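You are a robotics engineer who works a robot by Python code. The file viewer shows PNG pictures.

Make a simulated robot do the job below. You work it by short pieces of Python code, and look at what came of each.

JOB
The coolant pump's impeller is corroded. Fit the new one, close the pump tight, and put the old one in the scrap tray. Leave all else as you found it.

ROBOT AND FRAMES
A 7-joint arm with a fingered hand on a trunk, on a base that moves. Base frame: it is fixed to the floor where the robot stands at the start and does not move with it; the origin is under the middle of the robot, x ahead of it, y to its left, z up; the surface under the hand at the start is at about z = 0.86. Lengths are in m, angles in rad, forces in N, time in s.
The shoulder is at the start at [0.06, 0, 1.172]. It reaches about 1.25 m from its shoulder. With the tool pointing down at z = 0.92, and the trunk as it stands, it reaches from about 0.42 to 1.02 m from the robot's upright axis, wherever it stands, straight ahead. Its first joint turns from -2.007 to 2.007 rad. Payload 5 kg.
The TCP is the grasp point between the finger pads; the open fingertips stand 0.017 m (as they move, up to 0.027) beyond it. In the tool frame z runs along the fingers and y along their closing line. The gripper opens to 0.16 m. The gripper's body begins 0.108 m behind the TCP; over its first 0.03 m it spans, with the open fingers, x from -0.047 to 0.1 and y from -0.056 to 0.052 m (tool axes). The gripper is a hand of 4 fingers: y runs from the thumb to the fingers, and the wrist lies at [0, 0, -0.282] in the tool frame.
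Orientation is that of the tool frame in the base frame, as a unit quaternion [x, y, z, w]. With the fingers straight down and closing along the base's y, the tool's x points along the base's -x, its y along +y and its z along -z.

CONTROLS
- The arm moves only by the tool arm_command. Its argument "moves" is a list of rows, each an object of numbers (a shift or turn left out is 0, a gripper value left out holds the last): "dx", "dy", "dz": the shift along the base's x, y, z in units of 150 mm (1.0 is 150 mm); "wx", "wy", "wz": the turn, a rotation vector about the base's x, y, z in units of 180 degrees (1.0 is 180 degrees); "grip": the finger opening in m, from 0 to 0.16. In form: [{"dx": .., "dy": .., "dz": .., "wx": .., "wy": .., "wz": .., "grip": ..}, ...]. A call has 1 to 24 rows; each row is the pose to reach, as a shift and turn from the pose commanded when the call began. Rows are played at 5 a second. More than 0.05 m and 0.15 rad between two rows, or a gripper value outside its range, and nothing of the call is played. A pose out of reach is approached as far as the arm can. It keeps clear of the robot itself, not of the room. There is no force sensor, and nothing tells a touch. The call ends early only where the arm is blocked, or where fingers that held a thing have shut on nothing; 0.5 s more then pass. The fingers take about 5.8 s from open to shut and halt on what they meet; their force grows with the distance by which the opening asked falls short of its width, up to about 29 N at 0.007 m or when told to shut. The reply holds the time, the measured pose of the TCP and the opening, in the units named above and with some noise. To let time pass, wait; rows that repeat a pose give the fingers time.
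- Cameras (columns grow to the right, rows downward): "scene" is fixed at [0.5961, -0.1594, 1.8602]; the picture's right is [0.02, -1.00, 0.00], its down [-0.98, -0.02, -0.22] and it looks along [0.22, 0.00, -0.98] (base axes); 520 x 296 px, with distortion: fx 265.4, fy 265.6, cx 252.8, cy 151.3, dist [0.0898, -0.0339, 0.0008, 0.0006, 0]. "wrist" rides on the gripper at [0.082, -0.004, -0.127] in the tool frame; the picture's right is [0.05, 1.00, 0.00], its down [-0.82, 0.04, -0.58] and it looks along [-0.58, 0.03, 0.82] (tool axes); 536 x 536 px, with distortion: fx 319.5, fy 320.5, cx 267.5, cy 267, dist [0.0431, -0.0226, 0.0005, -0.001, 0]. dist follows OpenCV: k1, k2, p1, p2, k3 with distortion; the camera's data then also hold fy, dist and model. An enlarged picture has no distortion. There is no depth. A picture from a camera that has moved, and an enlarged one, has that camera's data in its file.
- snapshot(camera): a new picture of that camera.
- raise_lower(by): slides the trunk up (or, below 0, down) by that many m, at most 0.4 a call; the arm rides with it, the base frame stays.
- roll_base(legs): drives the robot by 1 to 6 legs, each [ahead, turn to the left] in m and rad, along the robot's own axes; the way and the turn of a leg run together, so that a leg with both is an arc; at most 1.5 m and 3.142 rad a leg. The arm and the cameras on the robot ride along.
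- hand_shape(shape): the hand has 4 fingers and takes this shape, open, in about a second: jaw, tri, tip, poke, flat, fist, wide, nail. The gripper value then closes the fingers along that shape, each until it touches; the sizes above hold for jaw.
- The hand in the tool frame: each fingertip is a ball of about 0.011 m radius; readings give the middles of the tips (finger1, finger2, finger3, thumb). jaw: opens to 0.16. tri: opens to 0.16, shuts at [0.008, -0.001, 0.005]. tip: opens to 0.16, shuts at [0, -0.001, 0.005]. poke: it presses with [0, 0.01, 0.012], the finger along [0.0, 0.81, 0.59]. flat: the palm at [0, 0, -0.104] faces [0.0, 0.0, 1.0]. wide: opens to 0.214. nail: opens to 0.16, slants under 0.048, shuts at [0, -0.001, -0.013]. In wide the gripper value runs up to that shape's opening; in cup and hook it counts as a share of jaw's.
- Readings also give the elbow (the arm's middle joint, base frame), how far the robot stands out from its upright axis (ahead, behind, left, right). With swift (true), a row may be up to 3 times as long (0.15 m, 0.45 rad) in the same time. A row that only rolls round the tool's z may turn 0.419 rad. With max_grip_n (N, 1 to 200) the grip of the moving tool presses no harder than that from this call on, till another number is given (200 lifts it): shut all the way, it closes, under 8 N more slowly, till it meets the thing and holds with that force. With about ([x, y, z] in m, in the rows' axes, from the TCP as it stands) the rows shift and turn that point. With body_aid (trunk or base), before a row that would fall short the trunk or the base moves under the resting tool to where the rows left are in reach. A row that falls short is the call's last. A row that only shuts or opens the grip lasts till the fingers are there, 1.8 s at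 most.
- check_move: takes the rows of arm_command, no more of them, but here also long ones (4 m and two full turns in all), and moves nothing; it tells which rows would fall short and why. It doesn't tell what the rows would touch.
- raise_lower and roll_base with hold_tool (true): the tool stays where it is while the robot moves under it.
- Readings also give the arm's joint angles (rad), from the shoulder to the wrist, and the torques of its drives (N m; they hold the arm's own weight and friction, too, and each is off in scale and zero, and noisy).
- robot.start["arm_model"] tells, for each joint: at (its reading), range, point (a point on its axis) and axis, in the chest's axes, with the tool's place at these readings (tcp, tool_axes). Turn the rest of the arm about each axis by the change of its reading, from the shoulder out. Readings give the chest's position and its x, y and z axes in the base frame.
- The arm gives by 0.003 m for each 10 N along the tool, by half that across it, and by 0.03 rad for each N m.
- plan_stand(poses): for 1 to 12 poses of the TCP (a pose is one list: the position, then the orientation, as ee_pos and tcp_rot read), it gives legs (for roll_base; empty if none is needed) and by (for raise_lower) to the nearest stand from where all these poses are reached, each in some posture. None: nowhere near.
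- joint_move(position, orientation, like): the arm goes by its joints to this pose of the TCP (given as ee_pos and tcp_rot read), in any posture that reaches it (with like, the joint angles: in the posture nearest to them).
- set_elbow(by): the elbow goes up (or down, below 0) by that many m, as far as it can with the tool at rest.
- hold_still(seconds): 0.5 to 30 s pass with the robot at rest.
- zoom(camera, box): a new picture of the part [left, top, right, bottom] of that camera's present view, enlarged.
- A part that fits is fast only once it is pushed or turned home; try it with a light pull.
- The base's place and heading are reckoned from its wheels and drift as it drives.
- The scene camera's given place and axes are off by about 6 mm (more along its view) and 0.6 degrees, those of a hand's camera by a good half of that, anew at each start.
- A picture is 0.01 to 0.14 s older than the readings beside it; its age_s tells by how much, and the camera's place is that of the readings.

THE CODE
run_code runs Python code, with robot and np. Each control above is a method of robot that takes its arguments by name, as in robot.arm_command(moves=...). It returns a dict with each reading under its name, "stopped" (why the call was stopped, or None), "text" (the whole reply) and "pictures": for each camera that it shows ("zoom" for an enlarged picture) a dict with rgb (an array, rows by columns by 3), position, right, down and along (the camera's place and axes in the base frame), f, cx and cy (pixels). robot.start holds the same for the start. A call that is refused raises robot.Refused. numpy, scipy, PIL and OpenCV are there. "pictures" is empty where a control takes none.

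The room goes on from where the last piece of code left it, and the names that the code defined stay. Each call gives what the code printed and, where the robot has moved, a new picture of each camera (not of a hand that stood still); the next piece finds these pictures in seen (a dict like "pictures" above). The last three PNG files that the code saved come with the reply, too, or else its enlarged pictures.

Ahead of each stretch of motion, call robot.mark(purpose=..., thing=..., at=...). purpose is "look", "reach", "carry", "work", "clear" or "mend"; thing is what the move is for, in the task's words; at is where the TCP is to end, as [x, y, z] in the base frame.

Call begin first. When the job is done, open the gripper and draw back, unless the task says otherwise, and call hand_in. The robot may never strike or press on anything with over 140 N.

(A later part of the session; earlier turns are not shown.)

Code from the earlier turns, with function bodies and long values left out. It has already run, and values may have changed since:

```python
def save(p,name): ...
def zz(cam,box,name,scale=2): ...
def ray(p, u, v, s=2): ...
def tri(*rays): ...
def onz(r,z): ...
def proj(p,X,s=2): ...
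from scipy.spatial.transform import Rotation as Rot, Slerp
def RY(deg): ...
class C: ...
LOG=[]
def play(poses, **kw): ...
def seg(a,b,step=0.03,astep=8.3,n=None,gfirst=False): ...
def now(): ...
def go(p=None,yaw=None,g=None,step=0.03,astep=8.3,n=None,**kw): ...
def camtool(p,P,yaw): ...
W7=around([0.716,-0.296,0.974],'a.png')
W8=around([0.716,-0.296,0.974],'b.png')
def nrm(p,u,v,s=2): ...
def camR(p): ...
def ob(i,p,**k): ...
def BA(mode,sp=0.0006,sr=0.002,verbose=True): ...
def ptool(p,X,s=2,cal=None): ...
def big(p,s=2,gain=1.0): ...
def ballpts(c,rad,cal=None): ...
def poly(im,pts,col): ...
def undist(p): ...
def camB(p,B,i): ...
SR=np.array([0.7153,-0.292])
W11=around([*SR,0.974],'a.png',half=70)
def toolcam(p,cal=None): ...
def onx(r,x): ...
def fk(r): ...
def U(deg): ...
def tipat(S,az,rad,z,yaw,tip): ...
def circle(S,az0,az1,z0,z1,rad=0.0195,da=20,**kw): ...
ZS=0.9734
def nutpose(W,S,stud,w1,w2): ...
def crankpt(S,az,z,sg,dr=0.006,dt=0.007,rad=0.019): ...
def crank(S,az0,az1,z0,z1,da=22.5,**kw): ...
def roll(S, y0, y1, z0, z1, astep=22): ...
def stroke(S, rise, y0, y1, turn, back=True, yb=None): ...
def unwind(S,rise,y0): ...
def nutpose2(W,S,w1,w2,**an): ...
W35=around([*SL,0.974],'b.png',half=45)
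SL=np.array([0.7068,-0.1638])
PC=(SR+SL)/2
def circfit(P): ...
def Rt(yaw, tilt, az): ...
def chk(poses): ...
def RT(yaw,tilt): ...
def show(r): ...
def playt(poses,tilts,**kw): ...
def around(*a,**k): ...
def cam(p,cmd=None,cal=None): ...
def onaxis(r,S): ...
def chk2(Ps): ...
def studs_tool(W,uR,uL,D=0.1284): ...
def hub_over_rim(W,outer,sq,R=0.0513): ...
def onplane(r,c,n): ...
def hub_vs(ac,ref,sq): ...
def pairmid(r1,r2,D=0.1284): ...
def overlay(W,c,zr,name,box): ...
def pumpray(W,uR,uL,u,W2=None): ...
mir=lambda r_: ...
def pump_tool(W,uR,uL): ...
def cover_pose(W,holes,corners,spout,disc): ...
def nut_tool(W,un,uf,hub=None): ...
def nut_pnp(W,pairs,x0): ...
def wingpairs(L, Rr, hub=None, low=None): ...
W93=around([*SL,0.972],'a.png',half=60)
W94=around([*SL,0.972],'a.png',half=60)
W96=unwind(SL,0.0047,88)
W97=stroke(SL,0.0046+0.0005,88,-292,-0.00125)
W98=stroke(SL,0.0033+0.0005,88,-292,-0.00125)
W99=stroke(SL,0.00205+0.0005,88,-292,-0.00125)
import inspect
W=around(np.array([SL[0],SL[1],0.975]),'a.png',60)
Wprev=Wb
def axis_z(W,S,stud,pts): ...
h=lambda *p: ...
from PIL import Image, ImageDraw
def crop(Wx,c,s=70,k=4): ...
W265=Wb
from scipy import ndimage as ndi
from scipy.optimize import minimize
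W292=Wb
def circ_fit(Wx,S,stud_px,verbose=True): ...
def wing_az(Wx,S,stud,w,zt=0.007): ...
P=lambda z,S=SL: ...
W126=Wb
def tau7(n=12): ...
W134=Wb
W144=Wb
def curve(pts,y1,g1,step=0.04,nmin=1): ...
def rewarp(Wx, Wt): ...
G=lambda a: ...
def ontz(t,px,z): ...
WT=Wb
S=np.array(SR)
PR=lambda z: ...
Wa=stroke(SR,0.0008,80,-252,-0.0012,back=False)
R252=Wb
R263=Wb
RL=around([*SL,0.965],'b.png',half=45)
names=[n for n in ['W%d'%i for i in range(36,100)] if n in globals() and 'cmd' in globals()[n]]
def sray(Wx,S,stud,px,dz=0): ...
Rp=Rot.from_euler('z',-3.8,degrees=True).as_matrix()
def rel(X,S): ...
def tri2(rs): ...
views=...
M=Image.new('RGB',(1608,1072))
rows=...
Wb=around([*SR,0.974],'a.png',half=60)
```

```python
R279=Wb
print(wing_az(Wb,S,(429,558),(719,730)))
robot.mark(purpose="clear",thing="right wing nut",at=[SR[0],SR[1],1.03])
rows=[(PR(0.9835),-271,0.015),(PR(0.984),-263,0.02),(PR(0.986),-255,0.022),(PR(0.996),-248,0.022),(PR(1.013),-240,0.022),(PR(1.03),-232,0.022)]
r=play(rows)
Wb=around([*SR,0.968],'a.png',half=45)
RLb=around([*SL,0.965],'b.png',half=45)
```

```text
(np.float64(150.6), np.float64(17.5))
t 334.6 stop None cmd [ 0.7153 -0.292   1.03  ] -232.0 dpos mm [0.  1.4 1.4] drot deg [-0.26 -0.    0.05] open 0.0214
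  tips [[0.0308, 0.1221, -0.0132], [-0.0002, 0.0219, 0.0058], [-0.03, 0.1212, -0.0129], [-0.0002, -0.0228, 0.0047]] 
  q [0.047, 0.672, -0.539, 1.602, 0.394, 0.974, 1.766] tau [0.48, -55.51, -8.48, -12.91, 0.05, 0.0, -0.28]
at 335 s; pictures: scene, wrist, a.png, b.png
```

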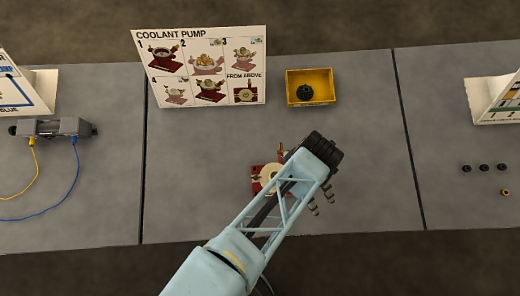

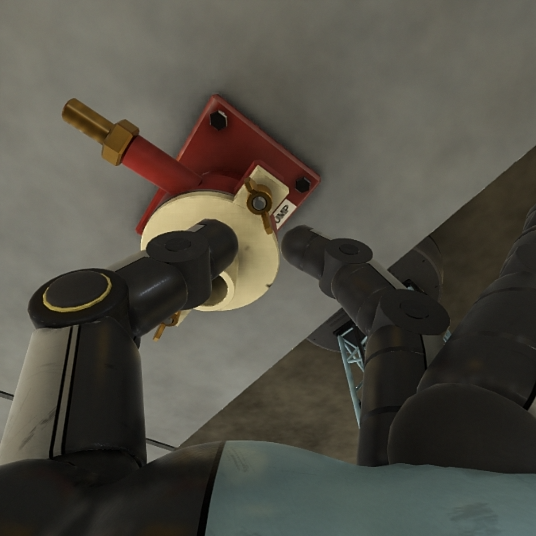

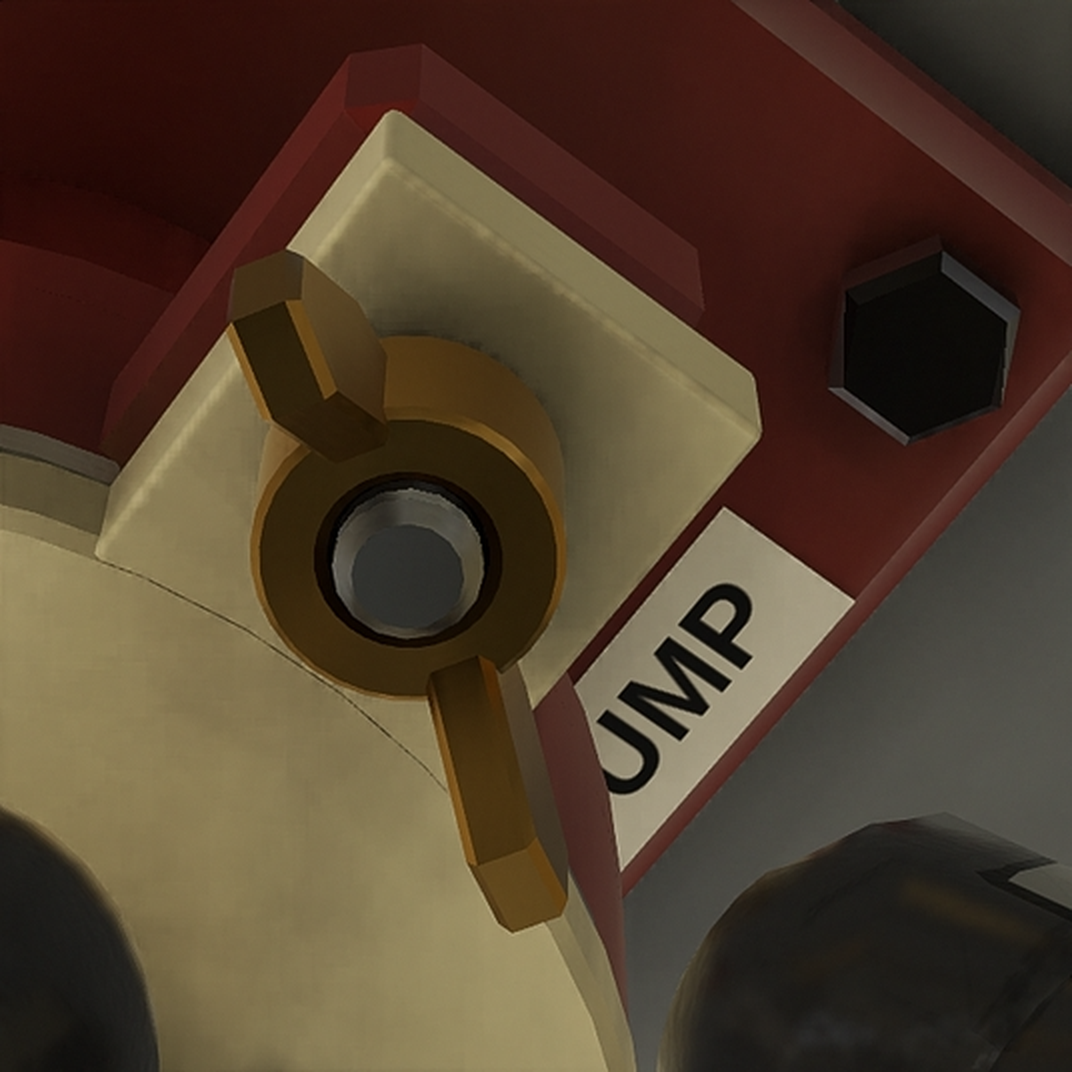

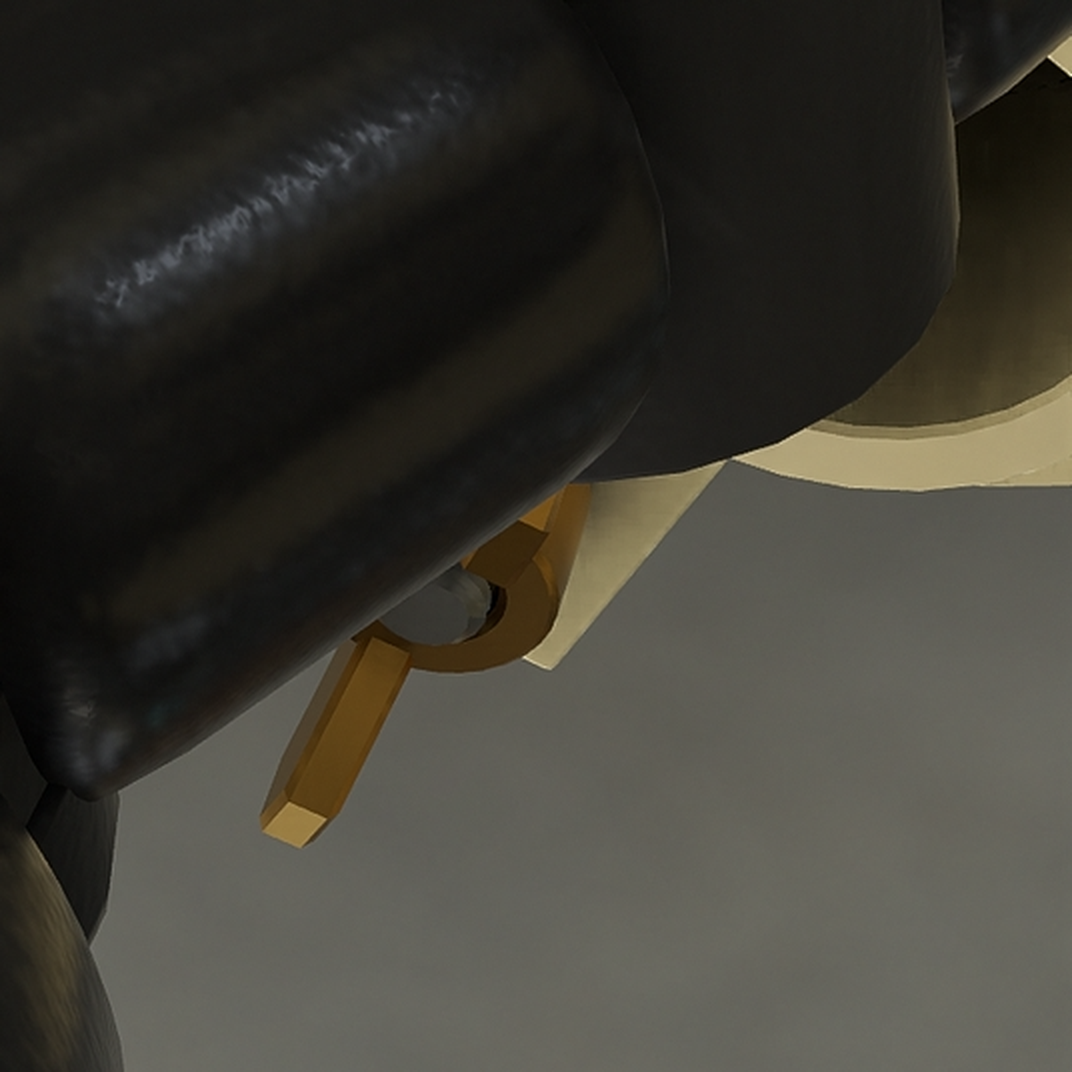

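```python
RF=Wb
nutpose(RF,S,(408,576),(261,312),(538,924))
def circ2(Wx,S,stud_px,waz,dz=0):
    # hub-top edge and hole edge, leaving out the wings; radius fixed by the fit itself
    a=cam(Wx);a['position']=a['position']+[0,0,dz]; off=np.array([*S,ZS])-onz(ray(a,*stud_px),ZS); a['position']=a['position']+off
    img=np.asarray(Wx['rgb']).astype(float); L=np.log(img+12)
    gy=ndi.gaussian_filter(L,(0.8,0.8,0),order=(1,0,0));gx=ndi.gaussian_filter(L,(0.8,0.8,0),order=(0,1,0))
    def pr(X):
        v=X-a['position'];zc=v@a['along'];return np.stack([Wx['cx']+Wx['f']*(v@a['right'])/zc,Wx['cy']+Wx['f']*(v@a['down'])/zc],-1)
    def sc(c,r,z,angs):
        t=np.radians(angs);u=np.stack([np.cos(t),np.sin(t),0*t],-1)
        P=pr(np.array([c[0],c[1],z])+r*u);Q=pr(np.array([c[0],c[1],z])+(r+1e-4)*u);n=(Q-P);n/=np.linalg.norm(n,axis=1)[:,None]
        g=np.stack([ndi.map_coordinates(gx[...,k],P[:,::-1].T,order=1)*n[:,0]+ndi.map_coordinates(gy[...,k],P[:,::-1].T,order=1)*n[:,1] for k in range(3)],-1)
        return np.mean(np.sqrt(np.linalg.norm(g,axis=1)))
    full=np.arange(0,360,2.)
    def opt(f,x0,rng,n=400):
        rs=np.random.RandomState(0);best=max(([f(x),x] for x in [np.array(x0)]+[np.array(x0)+rs.uniform(-1,1,len(x0))*rng for _ in range(n)]),key=lambda t:t[0])
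        return minimize(lambda x:-f(x),best[1],method='Nelder-Mead',options=dict(initial_simplex=np.vstack([best[1],best[1]+0.05*np.eye(len(x0))]),xatol=1e-3,fatol=1e-7)).x
    x=opt(lambda x:sc(S+x[:2]/1000,x[2]/1000,ZS,full),[0,0,2.95],np.array([.25,.25,.1]));c=S+x[:2]/1000
    ang=full[np.abs((full-waz+90)%180-90)>25]
    y=opt(lambda y:sc(c,y[0]/1000,ZS+y[1]/1000,ang),[5.05,-2.2],np.array([.08,.6]))
    y2=opt(lambda y:sc(c,y[0]/1000,ZS+y[1]/1000,ang),[8,-2.2],np.array([.08,.6]))
    return np.round(x,2),np.round(y,2),np.round(y2,2)
SLv=np.array(SL)
print('right first',circ2(W7,S,(385,508),94),circ2(W8,S,(415,628),94))
print('left first',circ2(W35,SLv,(406,550),94))
print('right now',circ2(RF,S,(408,576),150),circ2(R279,S,(429,558),150,0.003))
print('left now',circ2(W144,SLv,(455,541),90),circ2(W134,SLv,(478,529),100))
views['RF']=(RF,(408,576),{'o+':(386,157),'o-':(761,436),'i+':(96,556)},0)
views['R279']=(R279,(429,558),{'o+':(194,273),'o-':(641,207)},0.003)
for n in ('RF','R279'):
    Wx,st,pts,dz=views[n];print(n,{k:rel(onz(sray(Wx,S,st,p,dz),ZS-0.0129),S)[:2].tolist() for k,p in pts.items()})
for k in ('o+','o-'):
    print(k,rel(tri2([sray(views[n][0],S,views[n][1],views[n][2][k],views[n][3]) for n in ('RF','R279','R263')]),S))
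```

```text
wingtop over stud 6.98 mm  az -27.4  span 36.9 err 0.08 camoff [-0.1 -0.1  0. ]
right first (array([-0.11,  0.08,  2.97]), array([ 5.06, -2.14]), array([ 7.99, -2.12])) (array([ 0.03, -0.  ,  2.98]), array([ 5.07, -2.15]), array([ 7.99, -2.15]))
left first (array([-0.07,  0.24,  2.99]), array([ 5.09, -2.14]), array([ 8.03, -2.15]))
right now (array([0.02, 0.06, 2.97]), array([ 5.05, -2.  ]), array([ 7.96, -2.01])) (array([0.13, 0.1 , 2.99]), array([ 5.11, -2.11]), array([ 8.06, -2.1 ]))
left now (array([-0.08, -0.05,  2.98]), array([ 5.04, -2.72]), array([ 8.01, -2.61])) (array([-0.05, -0.02,  2.98]), array([ 5.03, -2.65]), array([ 7.99, -2.58]))
RF {'o+': [11.8, -13.73], 'o-': [-13.94, -13.59], 'i+': [11.54, 14.55]}
R279 {'o+': [11.61, -13.92], 'o-': [-14.69, -13.4]}
o+ [ 11.65 -13.6  -13.52]
o- [-14.44 -12.91 -14.12]
at 335 s; pictures: none, as the robot has not moved
```

```python
def fake(Wx,p,yaw,f=None):
    q=dict(Wx);q['cmd']=(np.array(p),yaw)
    if f: q['f']=f
    return q
print(W96['f'],W96['cx'],W96['cy'],W99['cx'],W99['cy'],RF['cx'],RF['cy'],WT['cx'],WT['cy'])
```

```text
1904.2 253.1 552.2 241.0 552.6 253.1 658.5 265.7 375.4
at 335 s; pictures: none, as the robot has not moved
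```

```python
def fk(p,yaw,f,cx,cy): return dict(cmd=(np.array(p),yaw),f=f,cx=cx,cy=cy,tilt=0)
views['h244']=(fk([*SR,1.0085],-244,1714,252,514),(405,529),{'o+':(288,127),'o-':(717,312)},0.0015)
views['h80a']=(fk([*SR,1.008],80,1904.2,250,552),(408,574),{'o+':(97,262),'o-':(614,163),'i-':(702,620)},0)
views['h80b']=(fk([*SR,1.0071],80,1904.2,250,552),(424,567),{'o+':(112,257),'o-':(631,156),'i-':(720,612)},0)
views['h80c']=(fk([*SR,1.0046],80,1904.2,250,540),(426,566),{'o+':(109,252),'o-':(636,148)},0)
for n in ('WT','h244','h80a','h80b','h80c','W8','W7'):
    Wx,st,pts,dz=views[n];print(n,{k:rel(onz(sray(Wx,S,st,p,dz),ZS-0.0133),S)[:2].tolist() for k,p in pts.items()})
for k in ('o+','o-'):
    print(k,rel(tri2([sray(views[n][0],S,views[n][1],views[n][2][k],views[n][3]) for n in ('WT','h244','h80a')]),S))
print('left ear')
lv={'W hover':(W,(435,549),{'i+':(222,260),'i-':(625,242)},0),
'Wa140':(Wa,(497,525),{'o+':(455,137),'i+':(806,405)},0.001),
'W213':(Wprev,(421,530),{'o-':(364,661)},0),
'W265':(W265,(441,557),{'i+':(248,222),'i-':(683,247)},0),
'W292':(W292,(443,563),{'o+':(367,686),'i+':(168,328),'i-':(565,172)},0),
'W126':(W126,(476,540),{'o+':(496,148)},0),
'W134':(W134,(478,529),{'o+':(461,137)},0),
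'W144':(W144,(455,541),{'o+':(381,155)},0),
'h148':(fk([*SL,1.03],-148,1904.2,253,658),(466,540),{'o+':(357,132),'o-':(138,514),'i+':(803,388),'i-':(572,742)},0)}
for n,(Wx,st,pts,dz) in lv.items():
    print(n,{k:rel(onz(sray(Wx,SLv,st,p,dz),ZS-0.0133),SLv)[:2].tolist() for k,p in pts.items()})
print(rel(tri2([sray(lv[n][0],SLv,lv[n][1],lv[n][2]['o+'],lv[n][3]) for n in ('W292','W126')]),SLv))
print(rel(tri2([sray(lv[n][0],SLv,lv[n][1],lv[n][2]['i+'],lv[n][3]) for n in ('W292','h148')]),SLv))
```

```text
WT {'o+': [12.74, -14.13], 'o-': [-12.87, -14.63], 'i+': [12.43, 14.51]}
h244 {'o+': [13.18, -13.17], 'o-': [-12.89, -13.43]}
h80a {'o+': [13.31, -13.16], 'o-': [-12.81, -13.31], 'i-': [-12.98, 12.4]}
h80b {'o+': [13.29, -12.95], 'o-': [-12.78, -13.18], 'i-': [-13.07, 12.31]}
h80c {'o+': [13.36, -12.96], 'o-': [-12.83, -13.28]}
W8 {'o+': [13.01, -13.78], 'o-': [-12.98, -13.75], 'i+': [12.82, 14.55], 'i-': [-12.93, 14.43]}
W7 {'o+': [12.89, -13.84], 'o-': [-12.77, -14.0], 'i+': [12.7, 14.44]}
o+ [ 13.19 -13.63 -12.13]
o- [-12.57 -13.96 -12.1 ]
left ear
W hover {'i+': [12.99, -14.47], 'i-': [-12.87, -14.32]}
Wa140 {'o+': [9.27, -20.63], 'i+': [-20.71, -8.72]}
W213 {'o-': [-12.43, 13.55]}
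W265 {'i+': [12.54, -14.34], 'i-': [-13.4, -14.54]}
W292 {'o+': [11.85, 13.57], 'i+': [12.12, -14.57], 'i-': [-13.89, -14.39]}
W126 {'o+': [11.89, 13.86]}
W134 {'o+': [12.19, 13.57]}
W144 {'o+': [12.18, 13.74]}
h148 {'o+': [11.79, 13.82], 'o-': [-13.32, 13.68], 'i+': [12.11, -14.26], 'i-': [-12.89, -14.68]}
[ 11.87  13.75 -13.55]
[ 12.12 -14.4  -13.54]
at 335 s; pictures: none, as the robot has not moved
```

```python
M=Image.new('RGB',(1608,1072))
for i,n in enumerate(('W93','W94','W95','W96','W97','W98')):
    w=globals()[n];im=G(w['rgb']);ImageDraw.Draw(im).text((4,4),'%s %s t%s'%(n,w.get('cmd'),w['r']['time']),fill=(255,255,0));M.paste(im,((i%3)*536,(i//3)*536))
M.save('m.png')
for p,y,g,r in LOG:
    if 219<r['time']<259: print(np.round(p,4),y,g,r['time'],np.round((np.array(r['ee_pos'])-p)*1000,1),r['opening'],r['joint torques'][-1])
```

```text
[ 0.7093 -0.1639  0.9905] -30.0 0.03 219.7 [-0.5  1.5 -0.2] 0.0341 -0.13
[ 0.7067 -0.1651  0.9874] -141.0 0.03 223.2 [-0.2  1.3  0.8] 0.0306 -0.26
[ 0.7068 -0.1638  0.993 ] -292.0 0.007 226.0 [-1.6  1.8  2. ] 0.0058 -0.18
[ 0.7068 -0.1638  1.0082] 88.0 0.007 230.4 [0.9 1.6 1. ] 0.0078 -0.3
[ 0.7068 -0.1638  0.9923] -292.0 0.007 235.0 [0.6 0.9 1.1] 0.0079 -0.16
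[ 0.7068 -0.1638  1.0074] 88.0 0.007 239.5 [-0.5  1.3  2.6] 0.0084 -0.2
[ 0.7068 -0.1638  0.991 ] -292.0 0.007 244.1 [0.9 1.1 0.3] 0.0054 -0.11
[ 0.7068 -0.1638  1.0061] 88.0 0.007 248.5 [0.6 2.  1.5] 0.0065 -0.26
[ 0.7068 -0.1638  0.9897] -292.0 0.007 253.1 [-0.2 -1.1  2.6] 0.0077 -0.02
[ 0.7068 -0.1638  1.0048] 88.0 0.007 257.5 [1.2 3.1 2.5] 0.0079 -0.26
at 335 s; pictures: m.png
```

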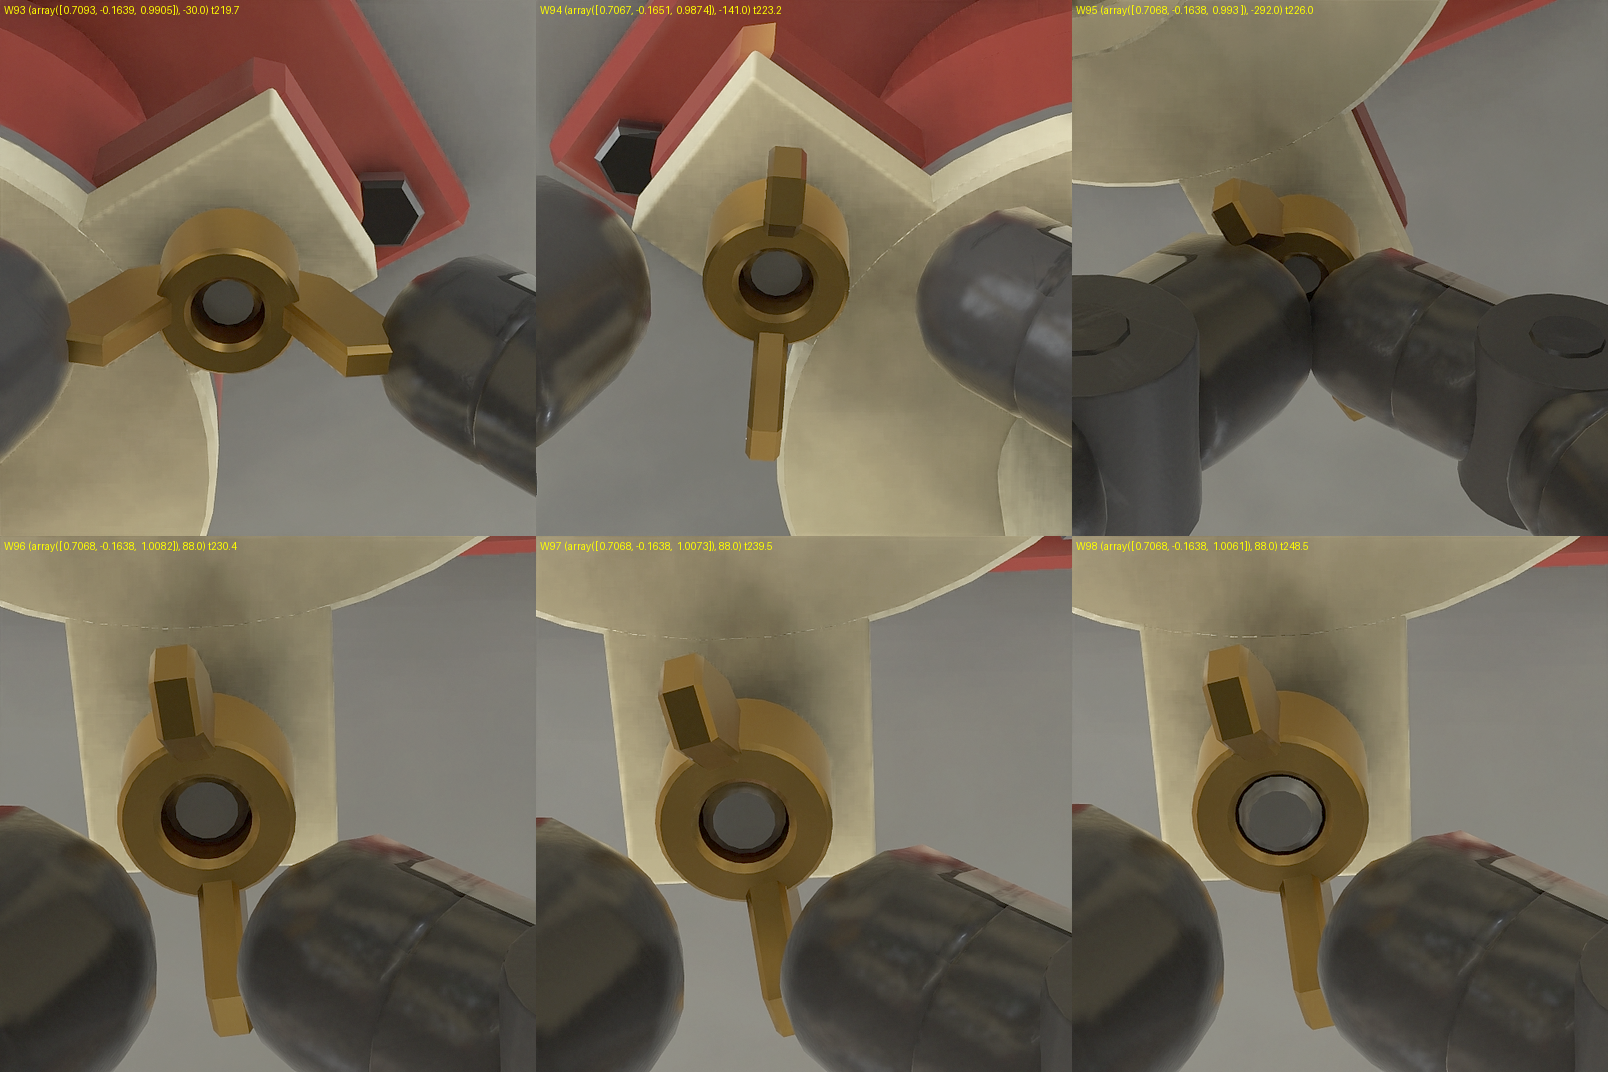

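```python
src=inspect.getsource(circ2).replace('def circ2(Wx,S,stud_px,waz,dz=0)','def circ3(Wx,S,stud_px,waz,z0,dz=0)').replace('[5.05,-2.2],np.array([.08,.6])','[5.05,z0],np.array([.06,1.0])').replace('[8,-2.2],np.array([.08,.6])','[8,z0],np.array([.08,1.0])')
exec(src)
for n,Wx,px,az,z0,cum in (('W93',W93,(458,602),60,3.5,0),('W94',W94,(482,546),37,3,23),('W96',W96,(412,546),102,2.4,138),('W97',W97,(416,568),112,1.2,488),('W98',W98,(416,566),108,0,852),('W',W,(435,549),106,-1.3,1214),('140',Wa,(497,525),79,-2,1421),('144',W144,(455,541),90,-2.6,1590)):
    print(n,circ3(Wx,SLv,px,az,z0),'nominal',round(2.86-cum/288,2))
print('WT',circ3(WT,S,(461,514),129,2.8,0.001),2.86-26/288)
print('R252',circ3(R252,S,(419,551),156,-2.1),2.86-1439/288)
```

```text
W93 (array([ 0.11, -0.19,  3.02]), array([5.11, 2.94]), array([8.03, 2.93])) nominal 2.86
W94 (array([-0.1 ,  0.01,  3.01]), array([5.09, 2.78]), array([8.02, 2.81])) nominal 2.78
W96 (array([-0.06,  0.15,  3.01]), array([5.11, 2.4 ]), array([8.04, 2.4 ])) nominal 2.38
W97 (array([0.02, 0.09, 2.99]), array([5.08, 1.16]), array([7.99, 1.16])) nominal 1.17
W98 (array([0.  , 0.  , 2.97]), array([ 5.06, -0.09]), array([ 7.98, -0.11])) nominal -0.1
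W (array([ 0.08, -0.12,  2.97]), array([ 5.06, -1.31]), array([ 7.98, -1.29])) nominal -1.36
140 (array([1.05, 0.48, 2.71]), array([ 4.61, -3.71]), array([ 7.89, -1.64])) nominal -2.07
144 (array([-0.08, -0.05,  2.98]), array([ 5.04, -2.72]), array([ 8.01, -2.61])) nominal -2.66
WT (array([0.03, 0.  , 3.  ]), array([5.07, 2.77]), array([8.02, 2.81])) 2.769722222222222
R252 (array([0.04, 0.1 , 2.98]), array([ 5.05, -2.07]), array([ 7.98, -2.05])) -2.136527777777778
at 335 s; pictures: none, as the robot has not moved
```

```python
print(axis_z(RL,SLv,(438,650),[(361,604),(521,612)]))
robot.mark(purpose="reach",thing="left wing nut",at=[SL[0],SL[1],0.9835])
rows=curve([[0.7125,-0.25,1.036],[0.708,-0.182,1.033],[SL[0],SL[1],1.018],[SL[0],SL[1],1.003]],-108,0.015,step=0.03)
r=play(rows)
Wb=around([*SL,0.972],'a.png',half=50)
```

```text
(np.float64(-2.96), np.float64(10.04), np.float64(0.0))
t 338.1 stop None cmd [ 0.7068 -0.1638  1.003 ] -108.0 dpos mm [-1.1  0.4  0.9] drot deg [-0.07  0.09  0.02] open 0.0156
  tips [[0.0299, 0.1247, -0.0144], [-0.0001, 0.018, 0.0063], [-0.0302, 0.1249, -0.015], [0.0002, -0.0205, 0.004]] 
  q [0.223, 0.56, -0.031, 1.768, 0.021, 0.815, 0.051] tau [0.51, -53.79, -1.13, -11.99, 0.15, -0.02, -0.21]
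at 338 s; pictures: scene, wrist, a.png
```

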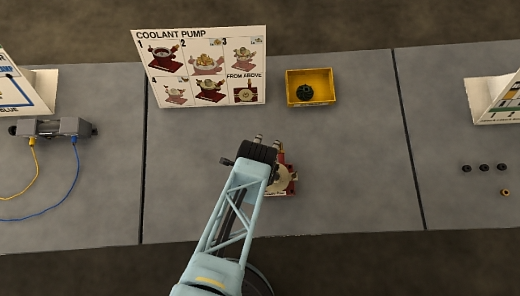

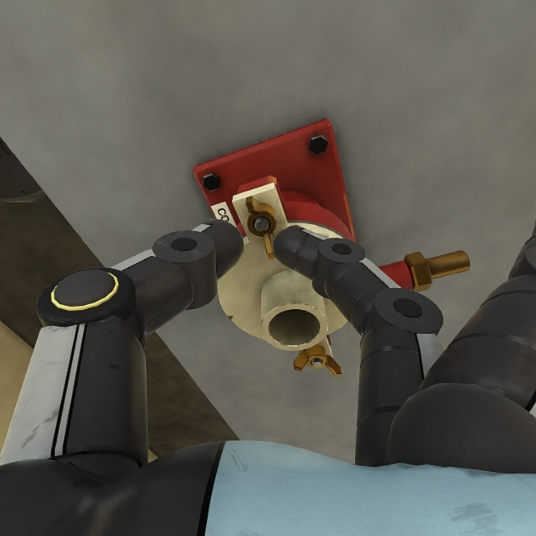

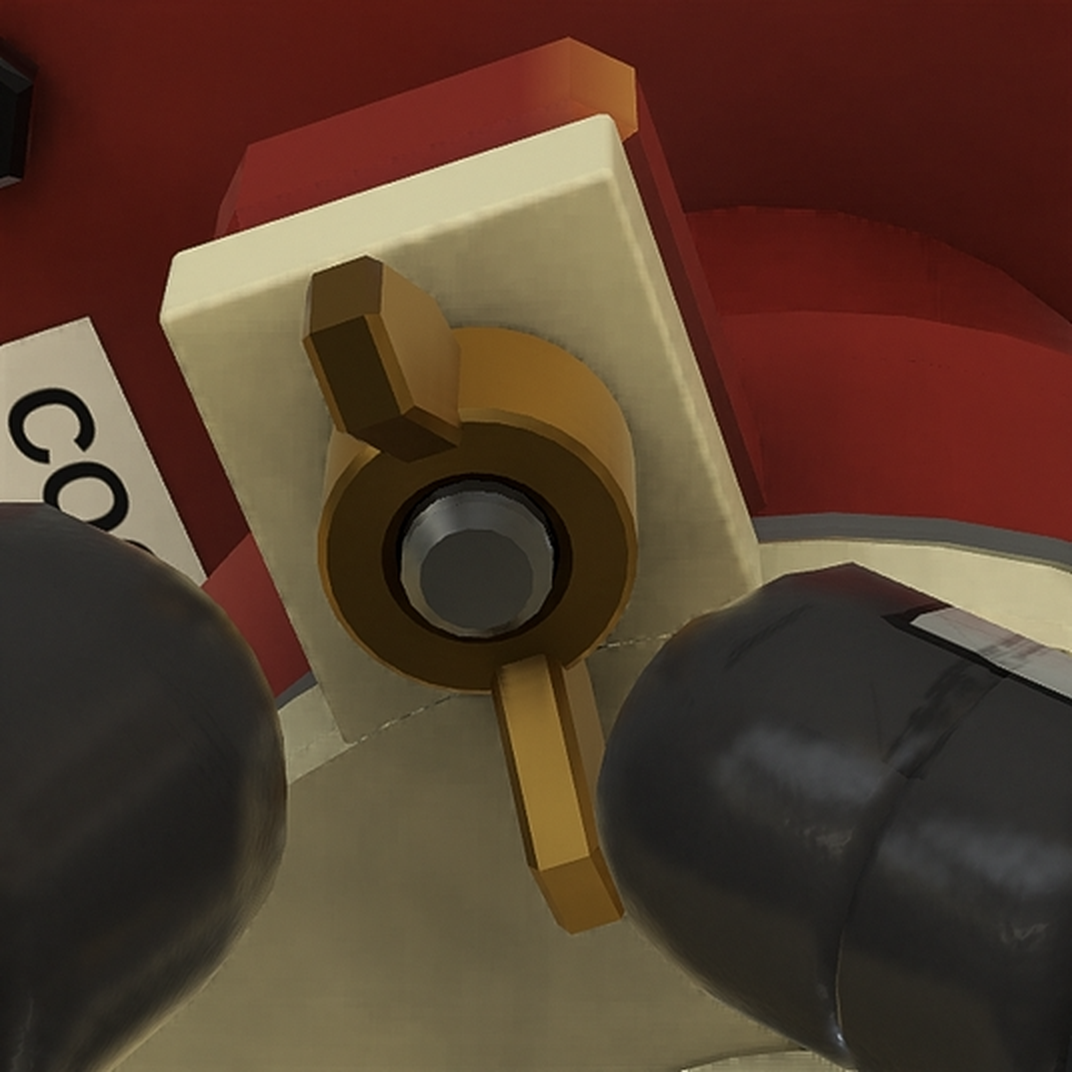

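```python
LH=Wb
nutpose(LH,SLv,(475,580),(339,325),(597,924))
print(circ2(LH,SLv,(475,580),92))
for k,p in {'o+':(612,172),'o-':(162,318),'i-':(346,744)}.items():
    print(k,rel(onz(sray(LH,SLv,(475,580),p),ZS-0.0133),SLv))
RR=around([*SR,0.965],'b.png',half=45)
```

```text
wingtop over stud 6.58 mm  az 94.9  span 37.0 err 0.13 camoff [-1.3  1.2  0. ]
(array([0.07, 0.03, 2.98]), array([ 5.07, -2.22]), array([ 8.  , -2.23]))
o+ [ 12.4   13.83 -13.3 ]
o- [-13.27  13.92 -13.3 ]
i- [-13.45 -14.46 -13.3 ]
at 338 s; pictures: b.png
```

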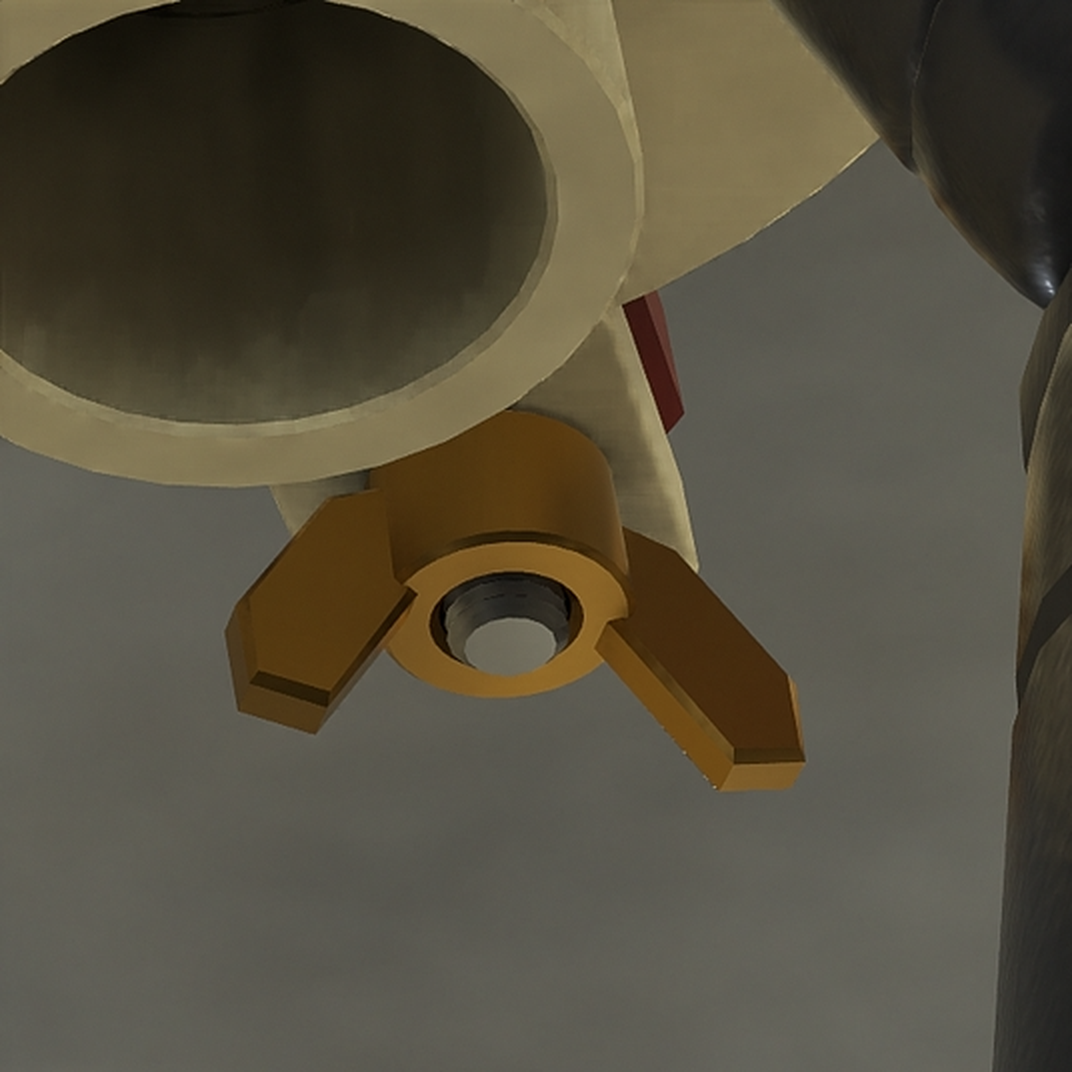

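```python
nutpose(lv['h148'][0],SLv,(466,540),(141,422),(767,752))
nutpose(RR,S,(510,647),(243,697),(800,774))
robot.mark(purpose="work",thing="left wing nut: tighten",at=[SL[0],SL[1],0.9835])
S2=np.array(SL)+[0.0008,-0.0003]
rows=[(P(0.993,S2),-110,0.015),(P(0.986,S2),-114,0.015),(P(0.983,S2),-121,0.015)]+[(P(0.983,S2),y,0.015) for y in (-129,-136,-142,-147)]
r=play(rows,max_grip_n=25)
Wb=around([*SL,0.974],'a.png',half=60)
```

```text
wingtop over stud 6.36 mm  az 95.0  span 36.9 err 0.12 camoff [-3.3  1.3  0. ]
wingtop over stud 6.90 mm  az 152.5  span 37.4 err 0.05 camoff [-1.6  1.1  0. ]
t 340.0 stop None cmd [ 0.7076 -0.1641  0.983 ] -147.0 dpos mm [-1.8 -0.1  1.8] drot deg [0.19 0.18 0.97] open 0.0171
  tips [[0.0299, 0.1247, -0.0144], [-0.0007, 0.0202, 0.0072], [-0.0302, 0.1249, -0.015], [0.0001, -0.0221, 0.0052]] 
  q [0.105, 0.593, -0.192, 1.773, 0.154, 0.791, 0.604] tau [1.32, -53.29, -2.19, -12.51, 0.76, -0.75, 0.31]
at 340 s; pictures: scene, wrist, a.png
```

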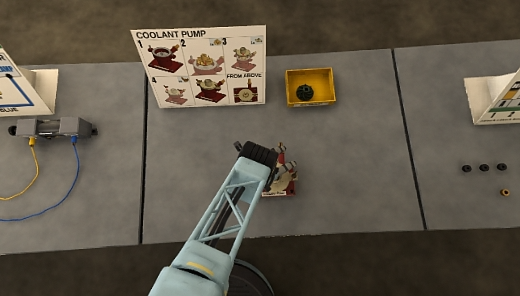

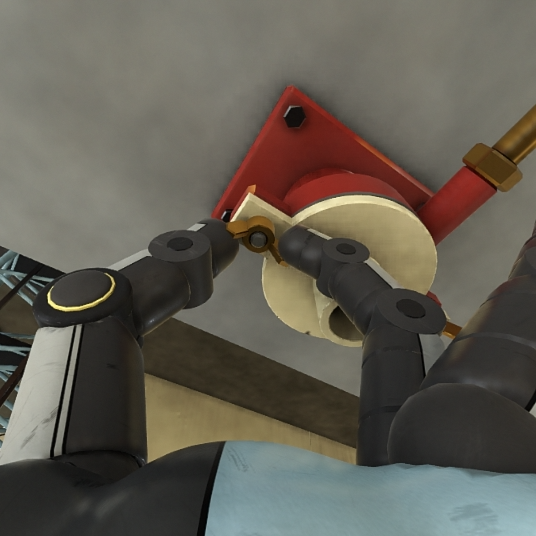

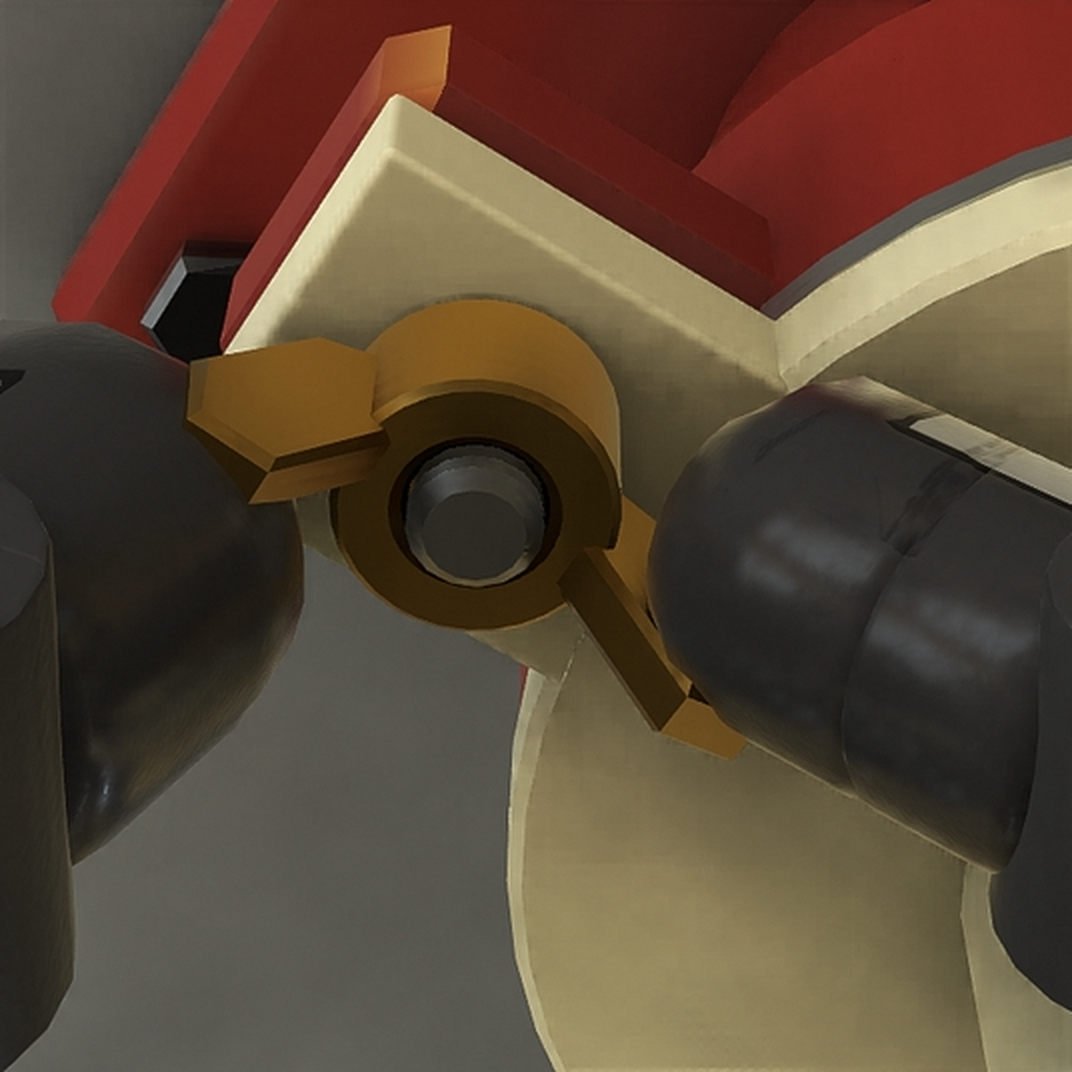

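```python
L147=Wb
print(wing_az(Wb,SLv,(474,535),(187,424)),circ2(Wb,SLv,(474,535),90))
robot.mark(purpose="clear",thing="coolant pump",at=[0.63,-0.10,1.13])
rows=[(P(0.9835,S2),-140,0.018),(P(0.986,S2),-133,0.022),(P(0.998,S2),-128,0.024),(P(1.02,S2),-124,0.03),
(np.array([0.703,-0.16,1.05]),-120,0.05),(np.array([0.69,-0.15,1.08]),-116,0.07),(np.array([0.672,-0.135,1.104]),-112,0.07),(np.array([0.652,-0.118,1.12]),-109,0.07),(np.array([0.637,-0.106,1.127]),-107,0.07),(np.array([0.63,-0.10,1.13]),-106,0.07)]
r=play(rows)
F1=around([*PC[:2],0.965],'a.png',half=90)
z=robot.zoom(camera='scene',box=[232,150,318,199])['pictures']['zoom'];FS=z
Image.fromarray(np.asarray(z['rgb']).astype('uint8')).resize((1040,592),Image.LANCZOS).save('b.png')
z=robot.zoom(camera='scene',box=[265,58,355,118])['pictures']['zoom']
im=Image.fromarray(np.asarray(z['rgb']).astype('uint8'));im.resize((im.width*2,im.height*2),Image.LANCZOS).save('c.png')
```

```text
(np.float64(89.0), np.float64(18.5)) (array([-0.04, -0.02,  2.96]), array([ 4.98, -2.63]), array([ 7.95, -2.45]))
t 342.5 stop None cmd [ 0.63 -0.1   1.13] -106.0 dpos mm [ 1.  -0.1  2.9] drot deg [-0.21 -0.3  -0.1 ] open 0.0689
  tips [[0.0299, 0.1247, -0.0144], [0.0001, 0.0457, 0.0057], [-0.0302, 0.1249, -0.015], [-0.0002, -0.0471, 0.004]] 
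  q [0.138, 0.269, -0.038, 1.904, 0.009, 0.963, 0.099] tau [0.19, -39.98, -1.13, -14.35, 0.19, -0.17, -0.17]
at 342 s; pictures: scene, wrist, a.png, b.png, c.png
```

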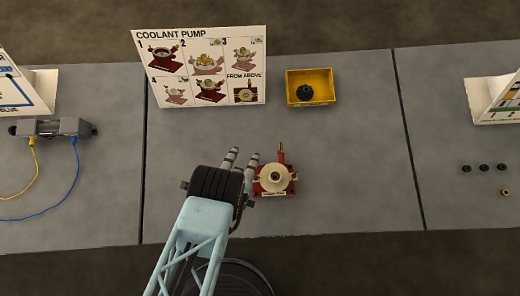

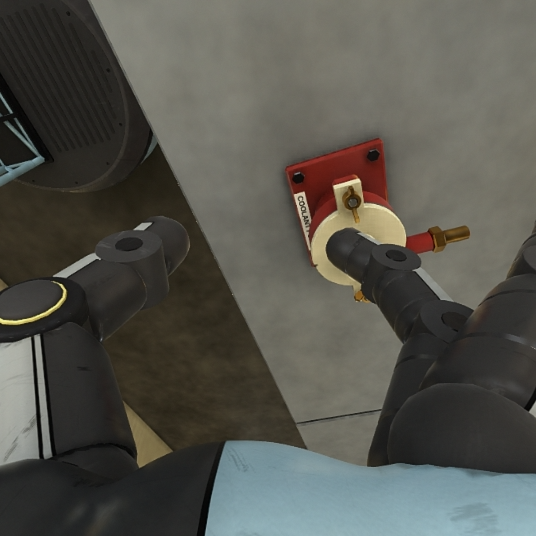

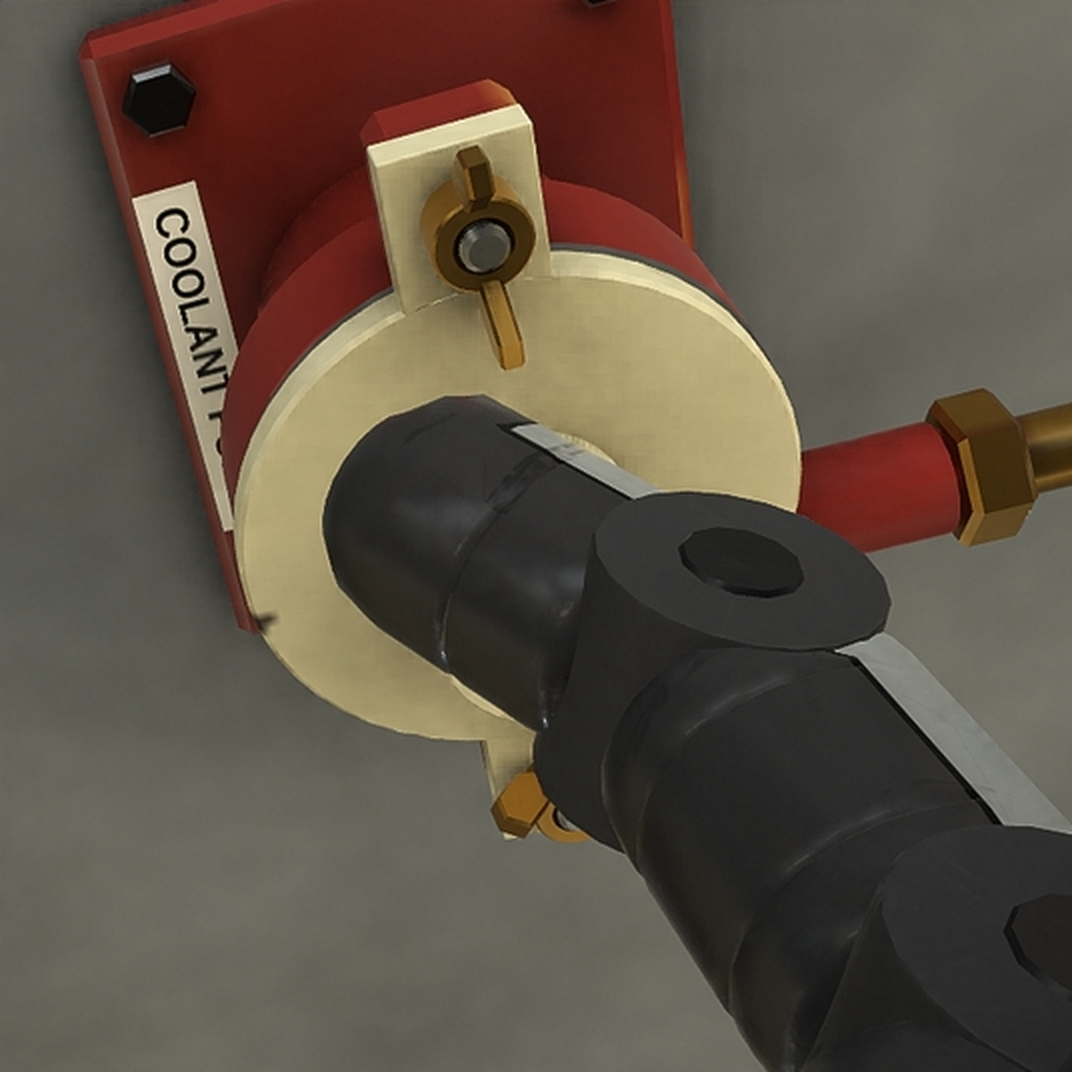

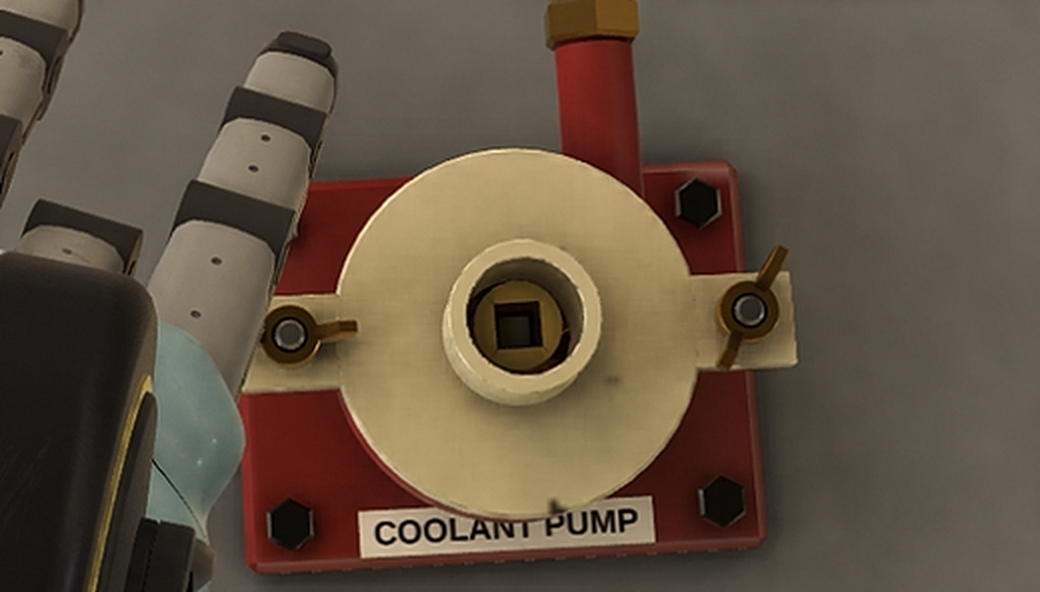

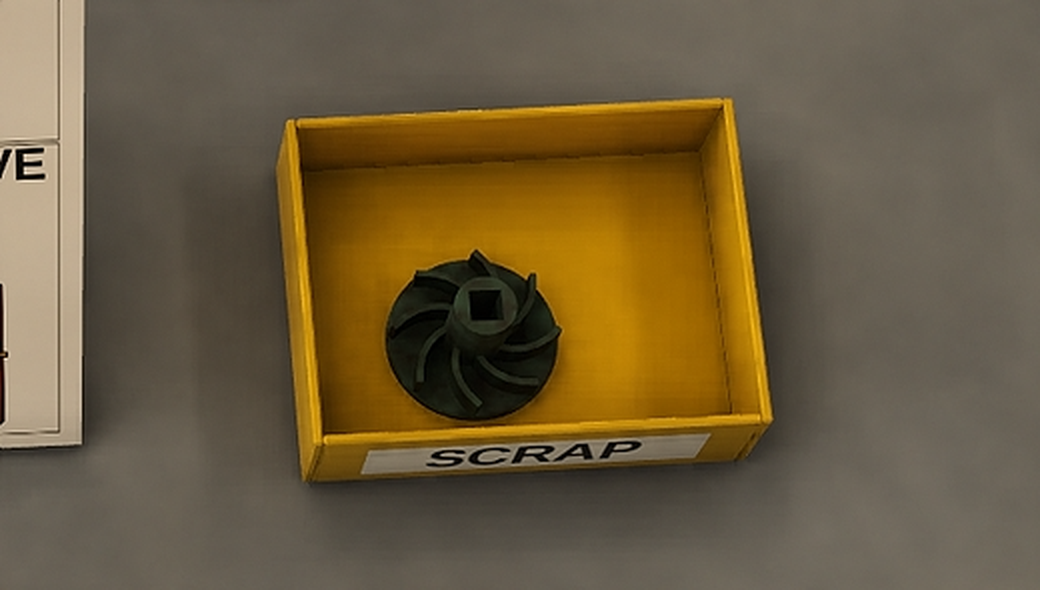

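```python
A=np.asarray(robot.start['pictures']['scene']['rgb']).astype('uint8');B=np.asarray(robot.snapshot(camera='scene')['pictures']['scene']['rgb']).astype('uint8')
Image.fromarray(np.vstack([A,B])).resize((1300,1480),Image.LANCZOS).save('m.png')
F2=around([*SL,0.972],'a.png',half=45)
```

```text
at 342 s; pictures: m.png, a.png
```

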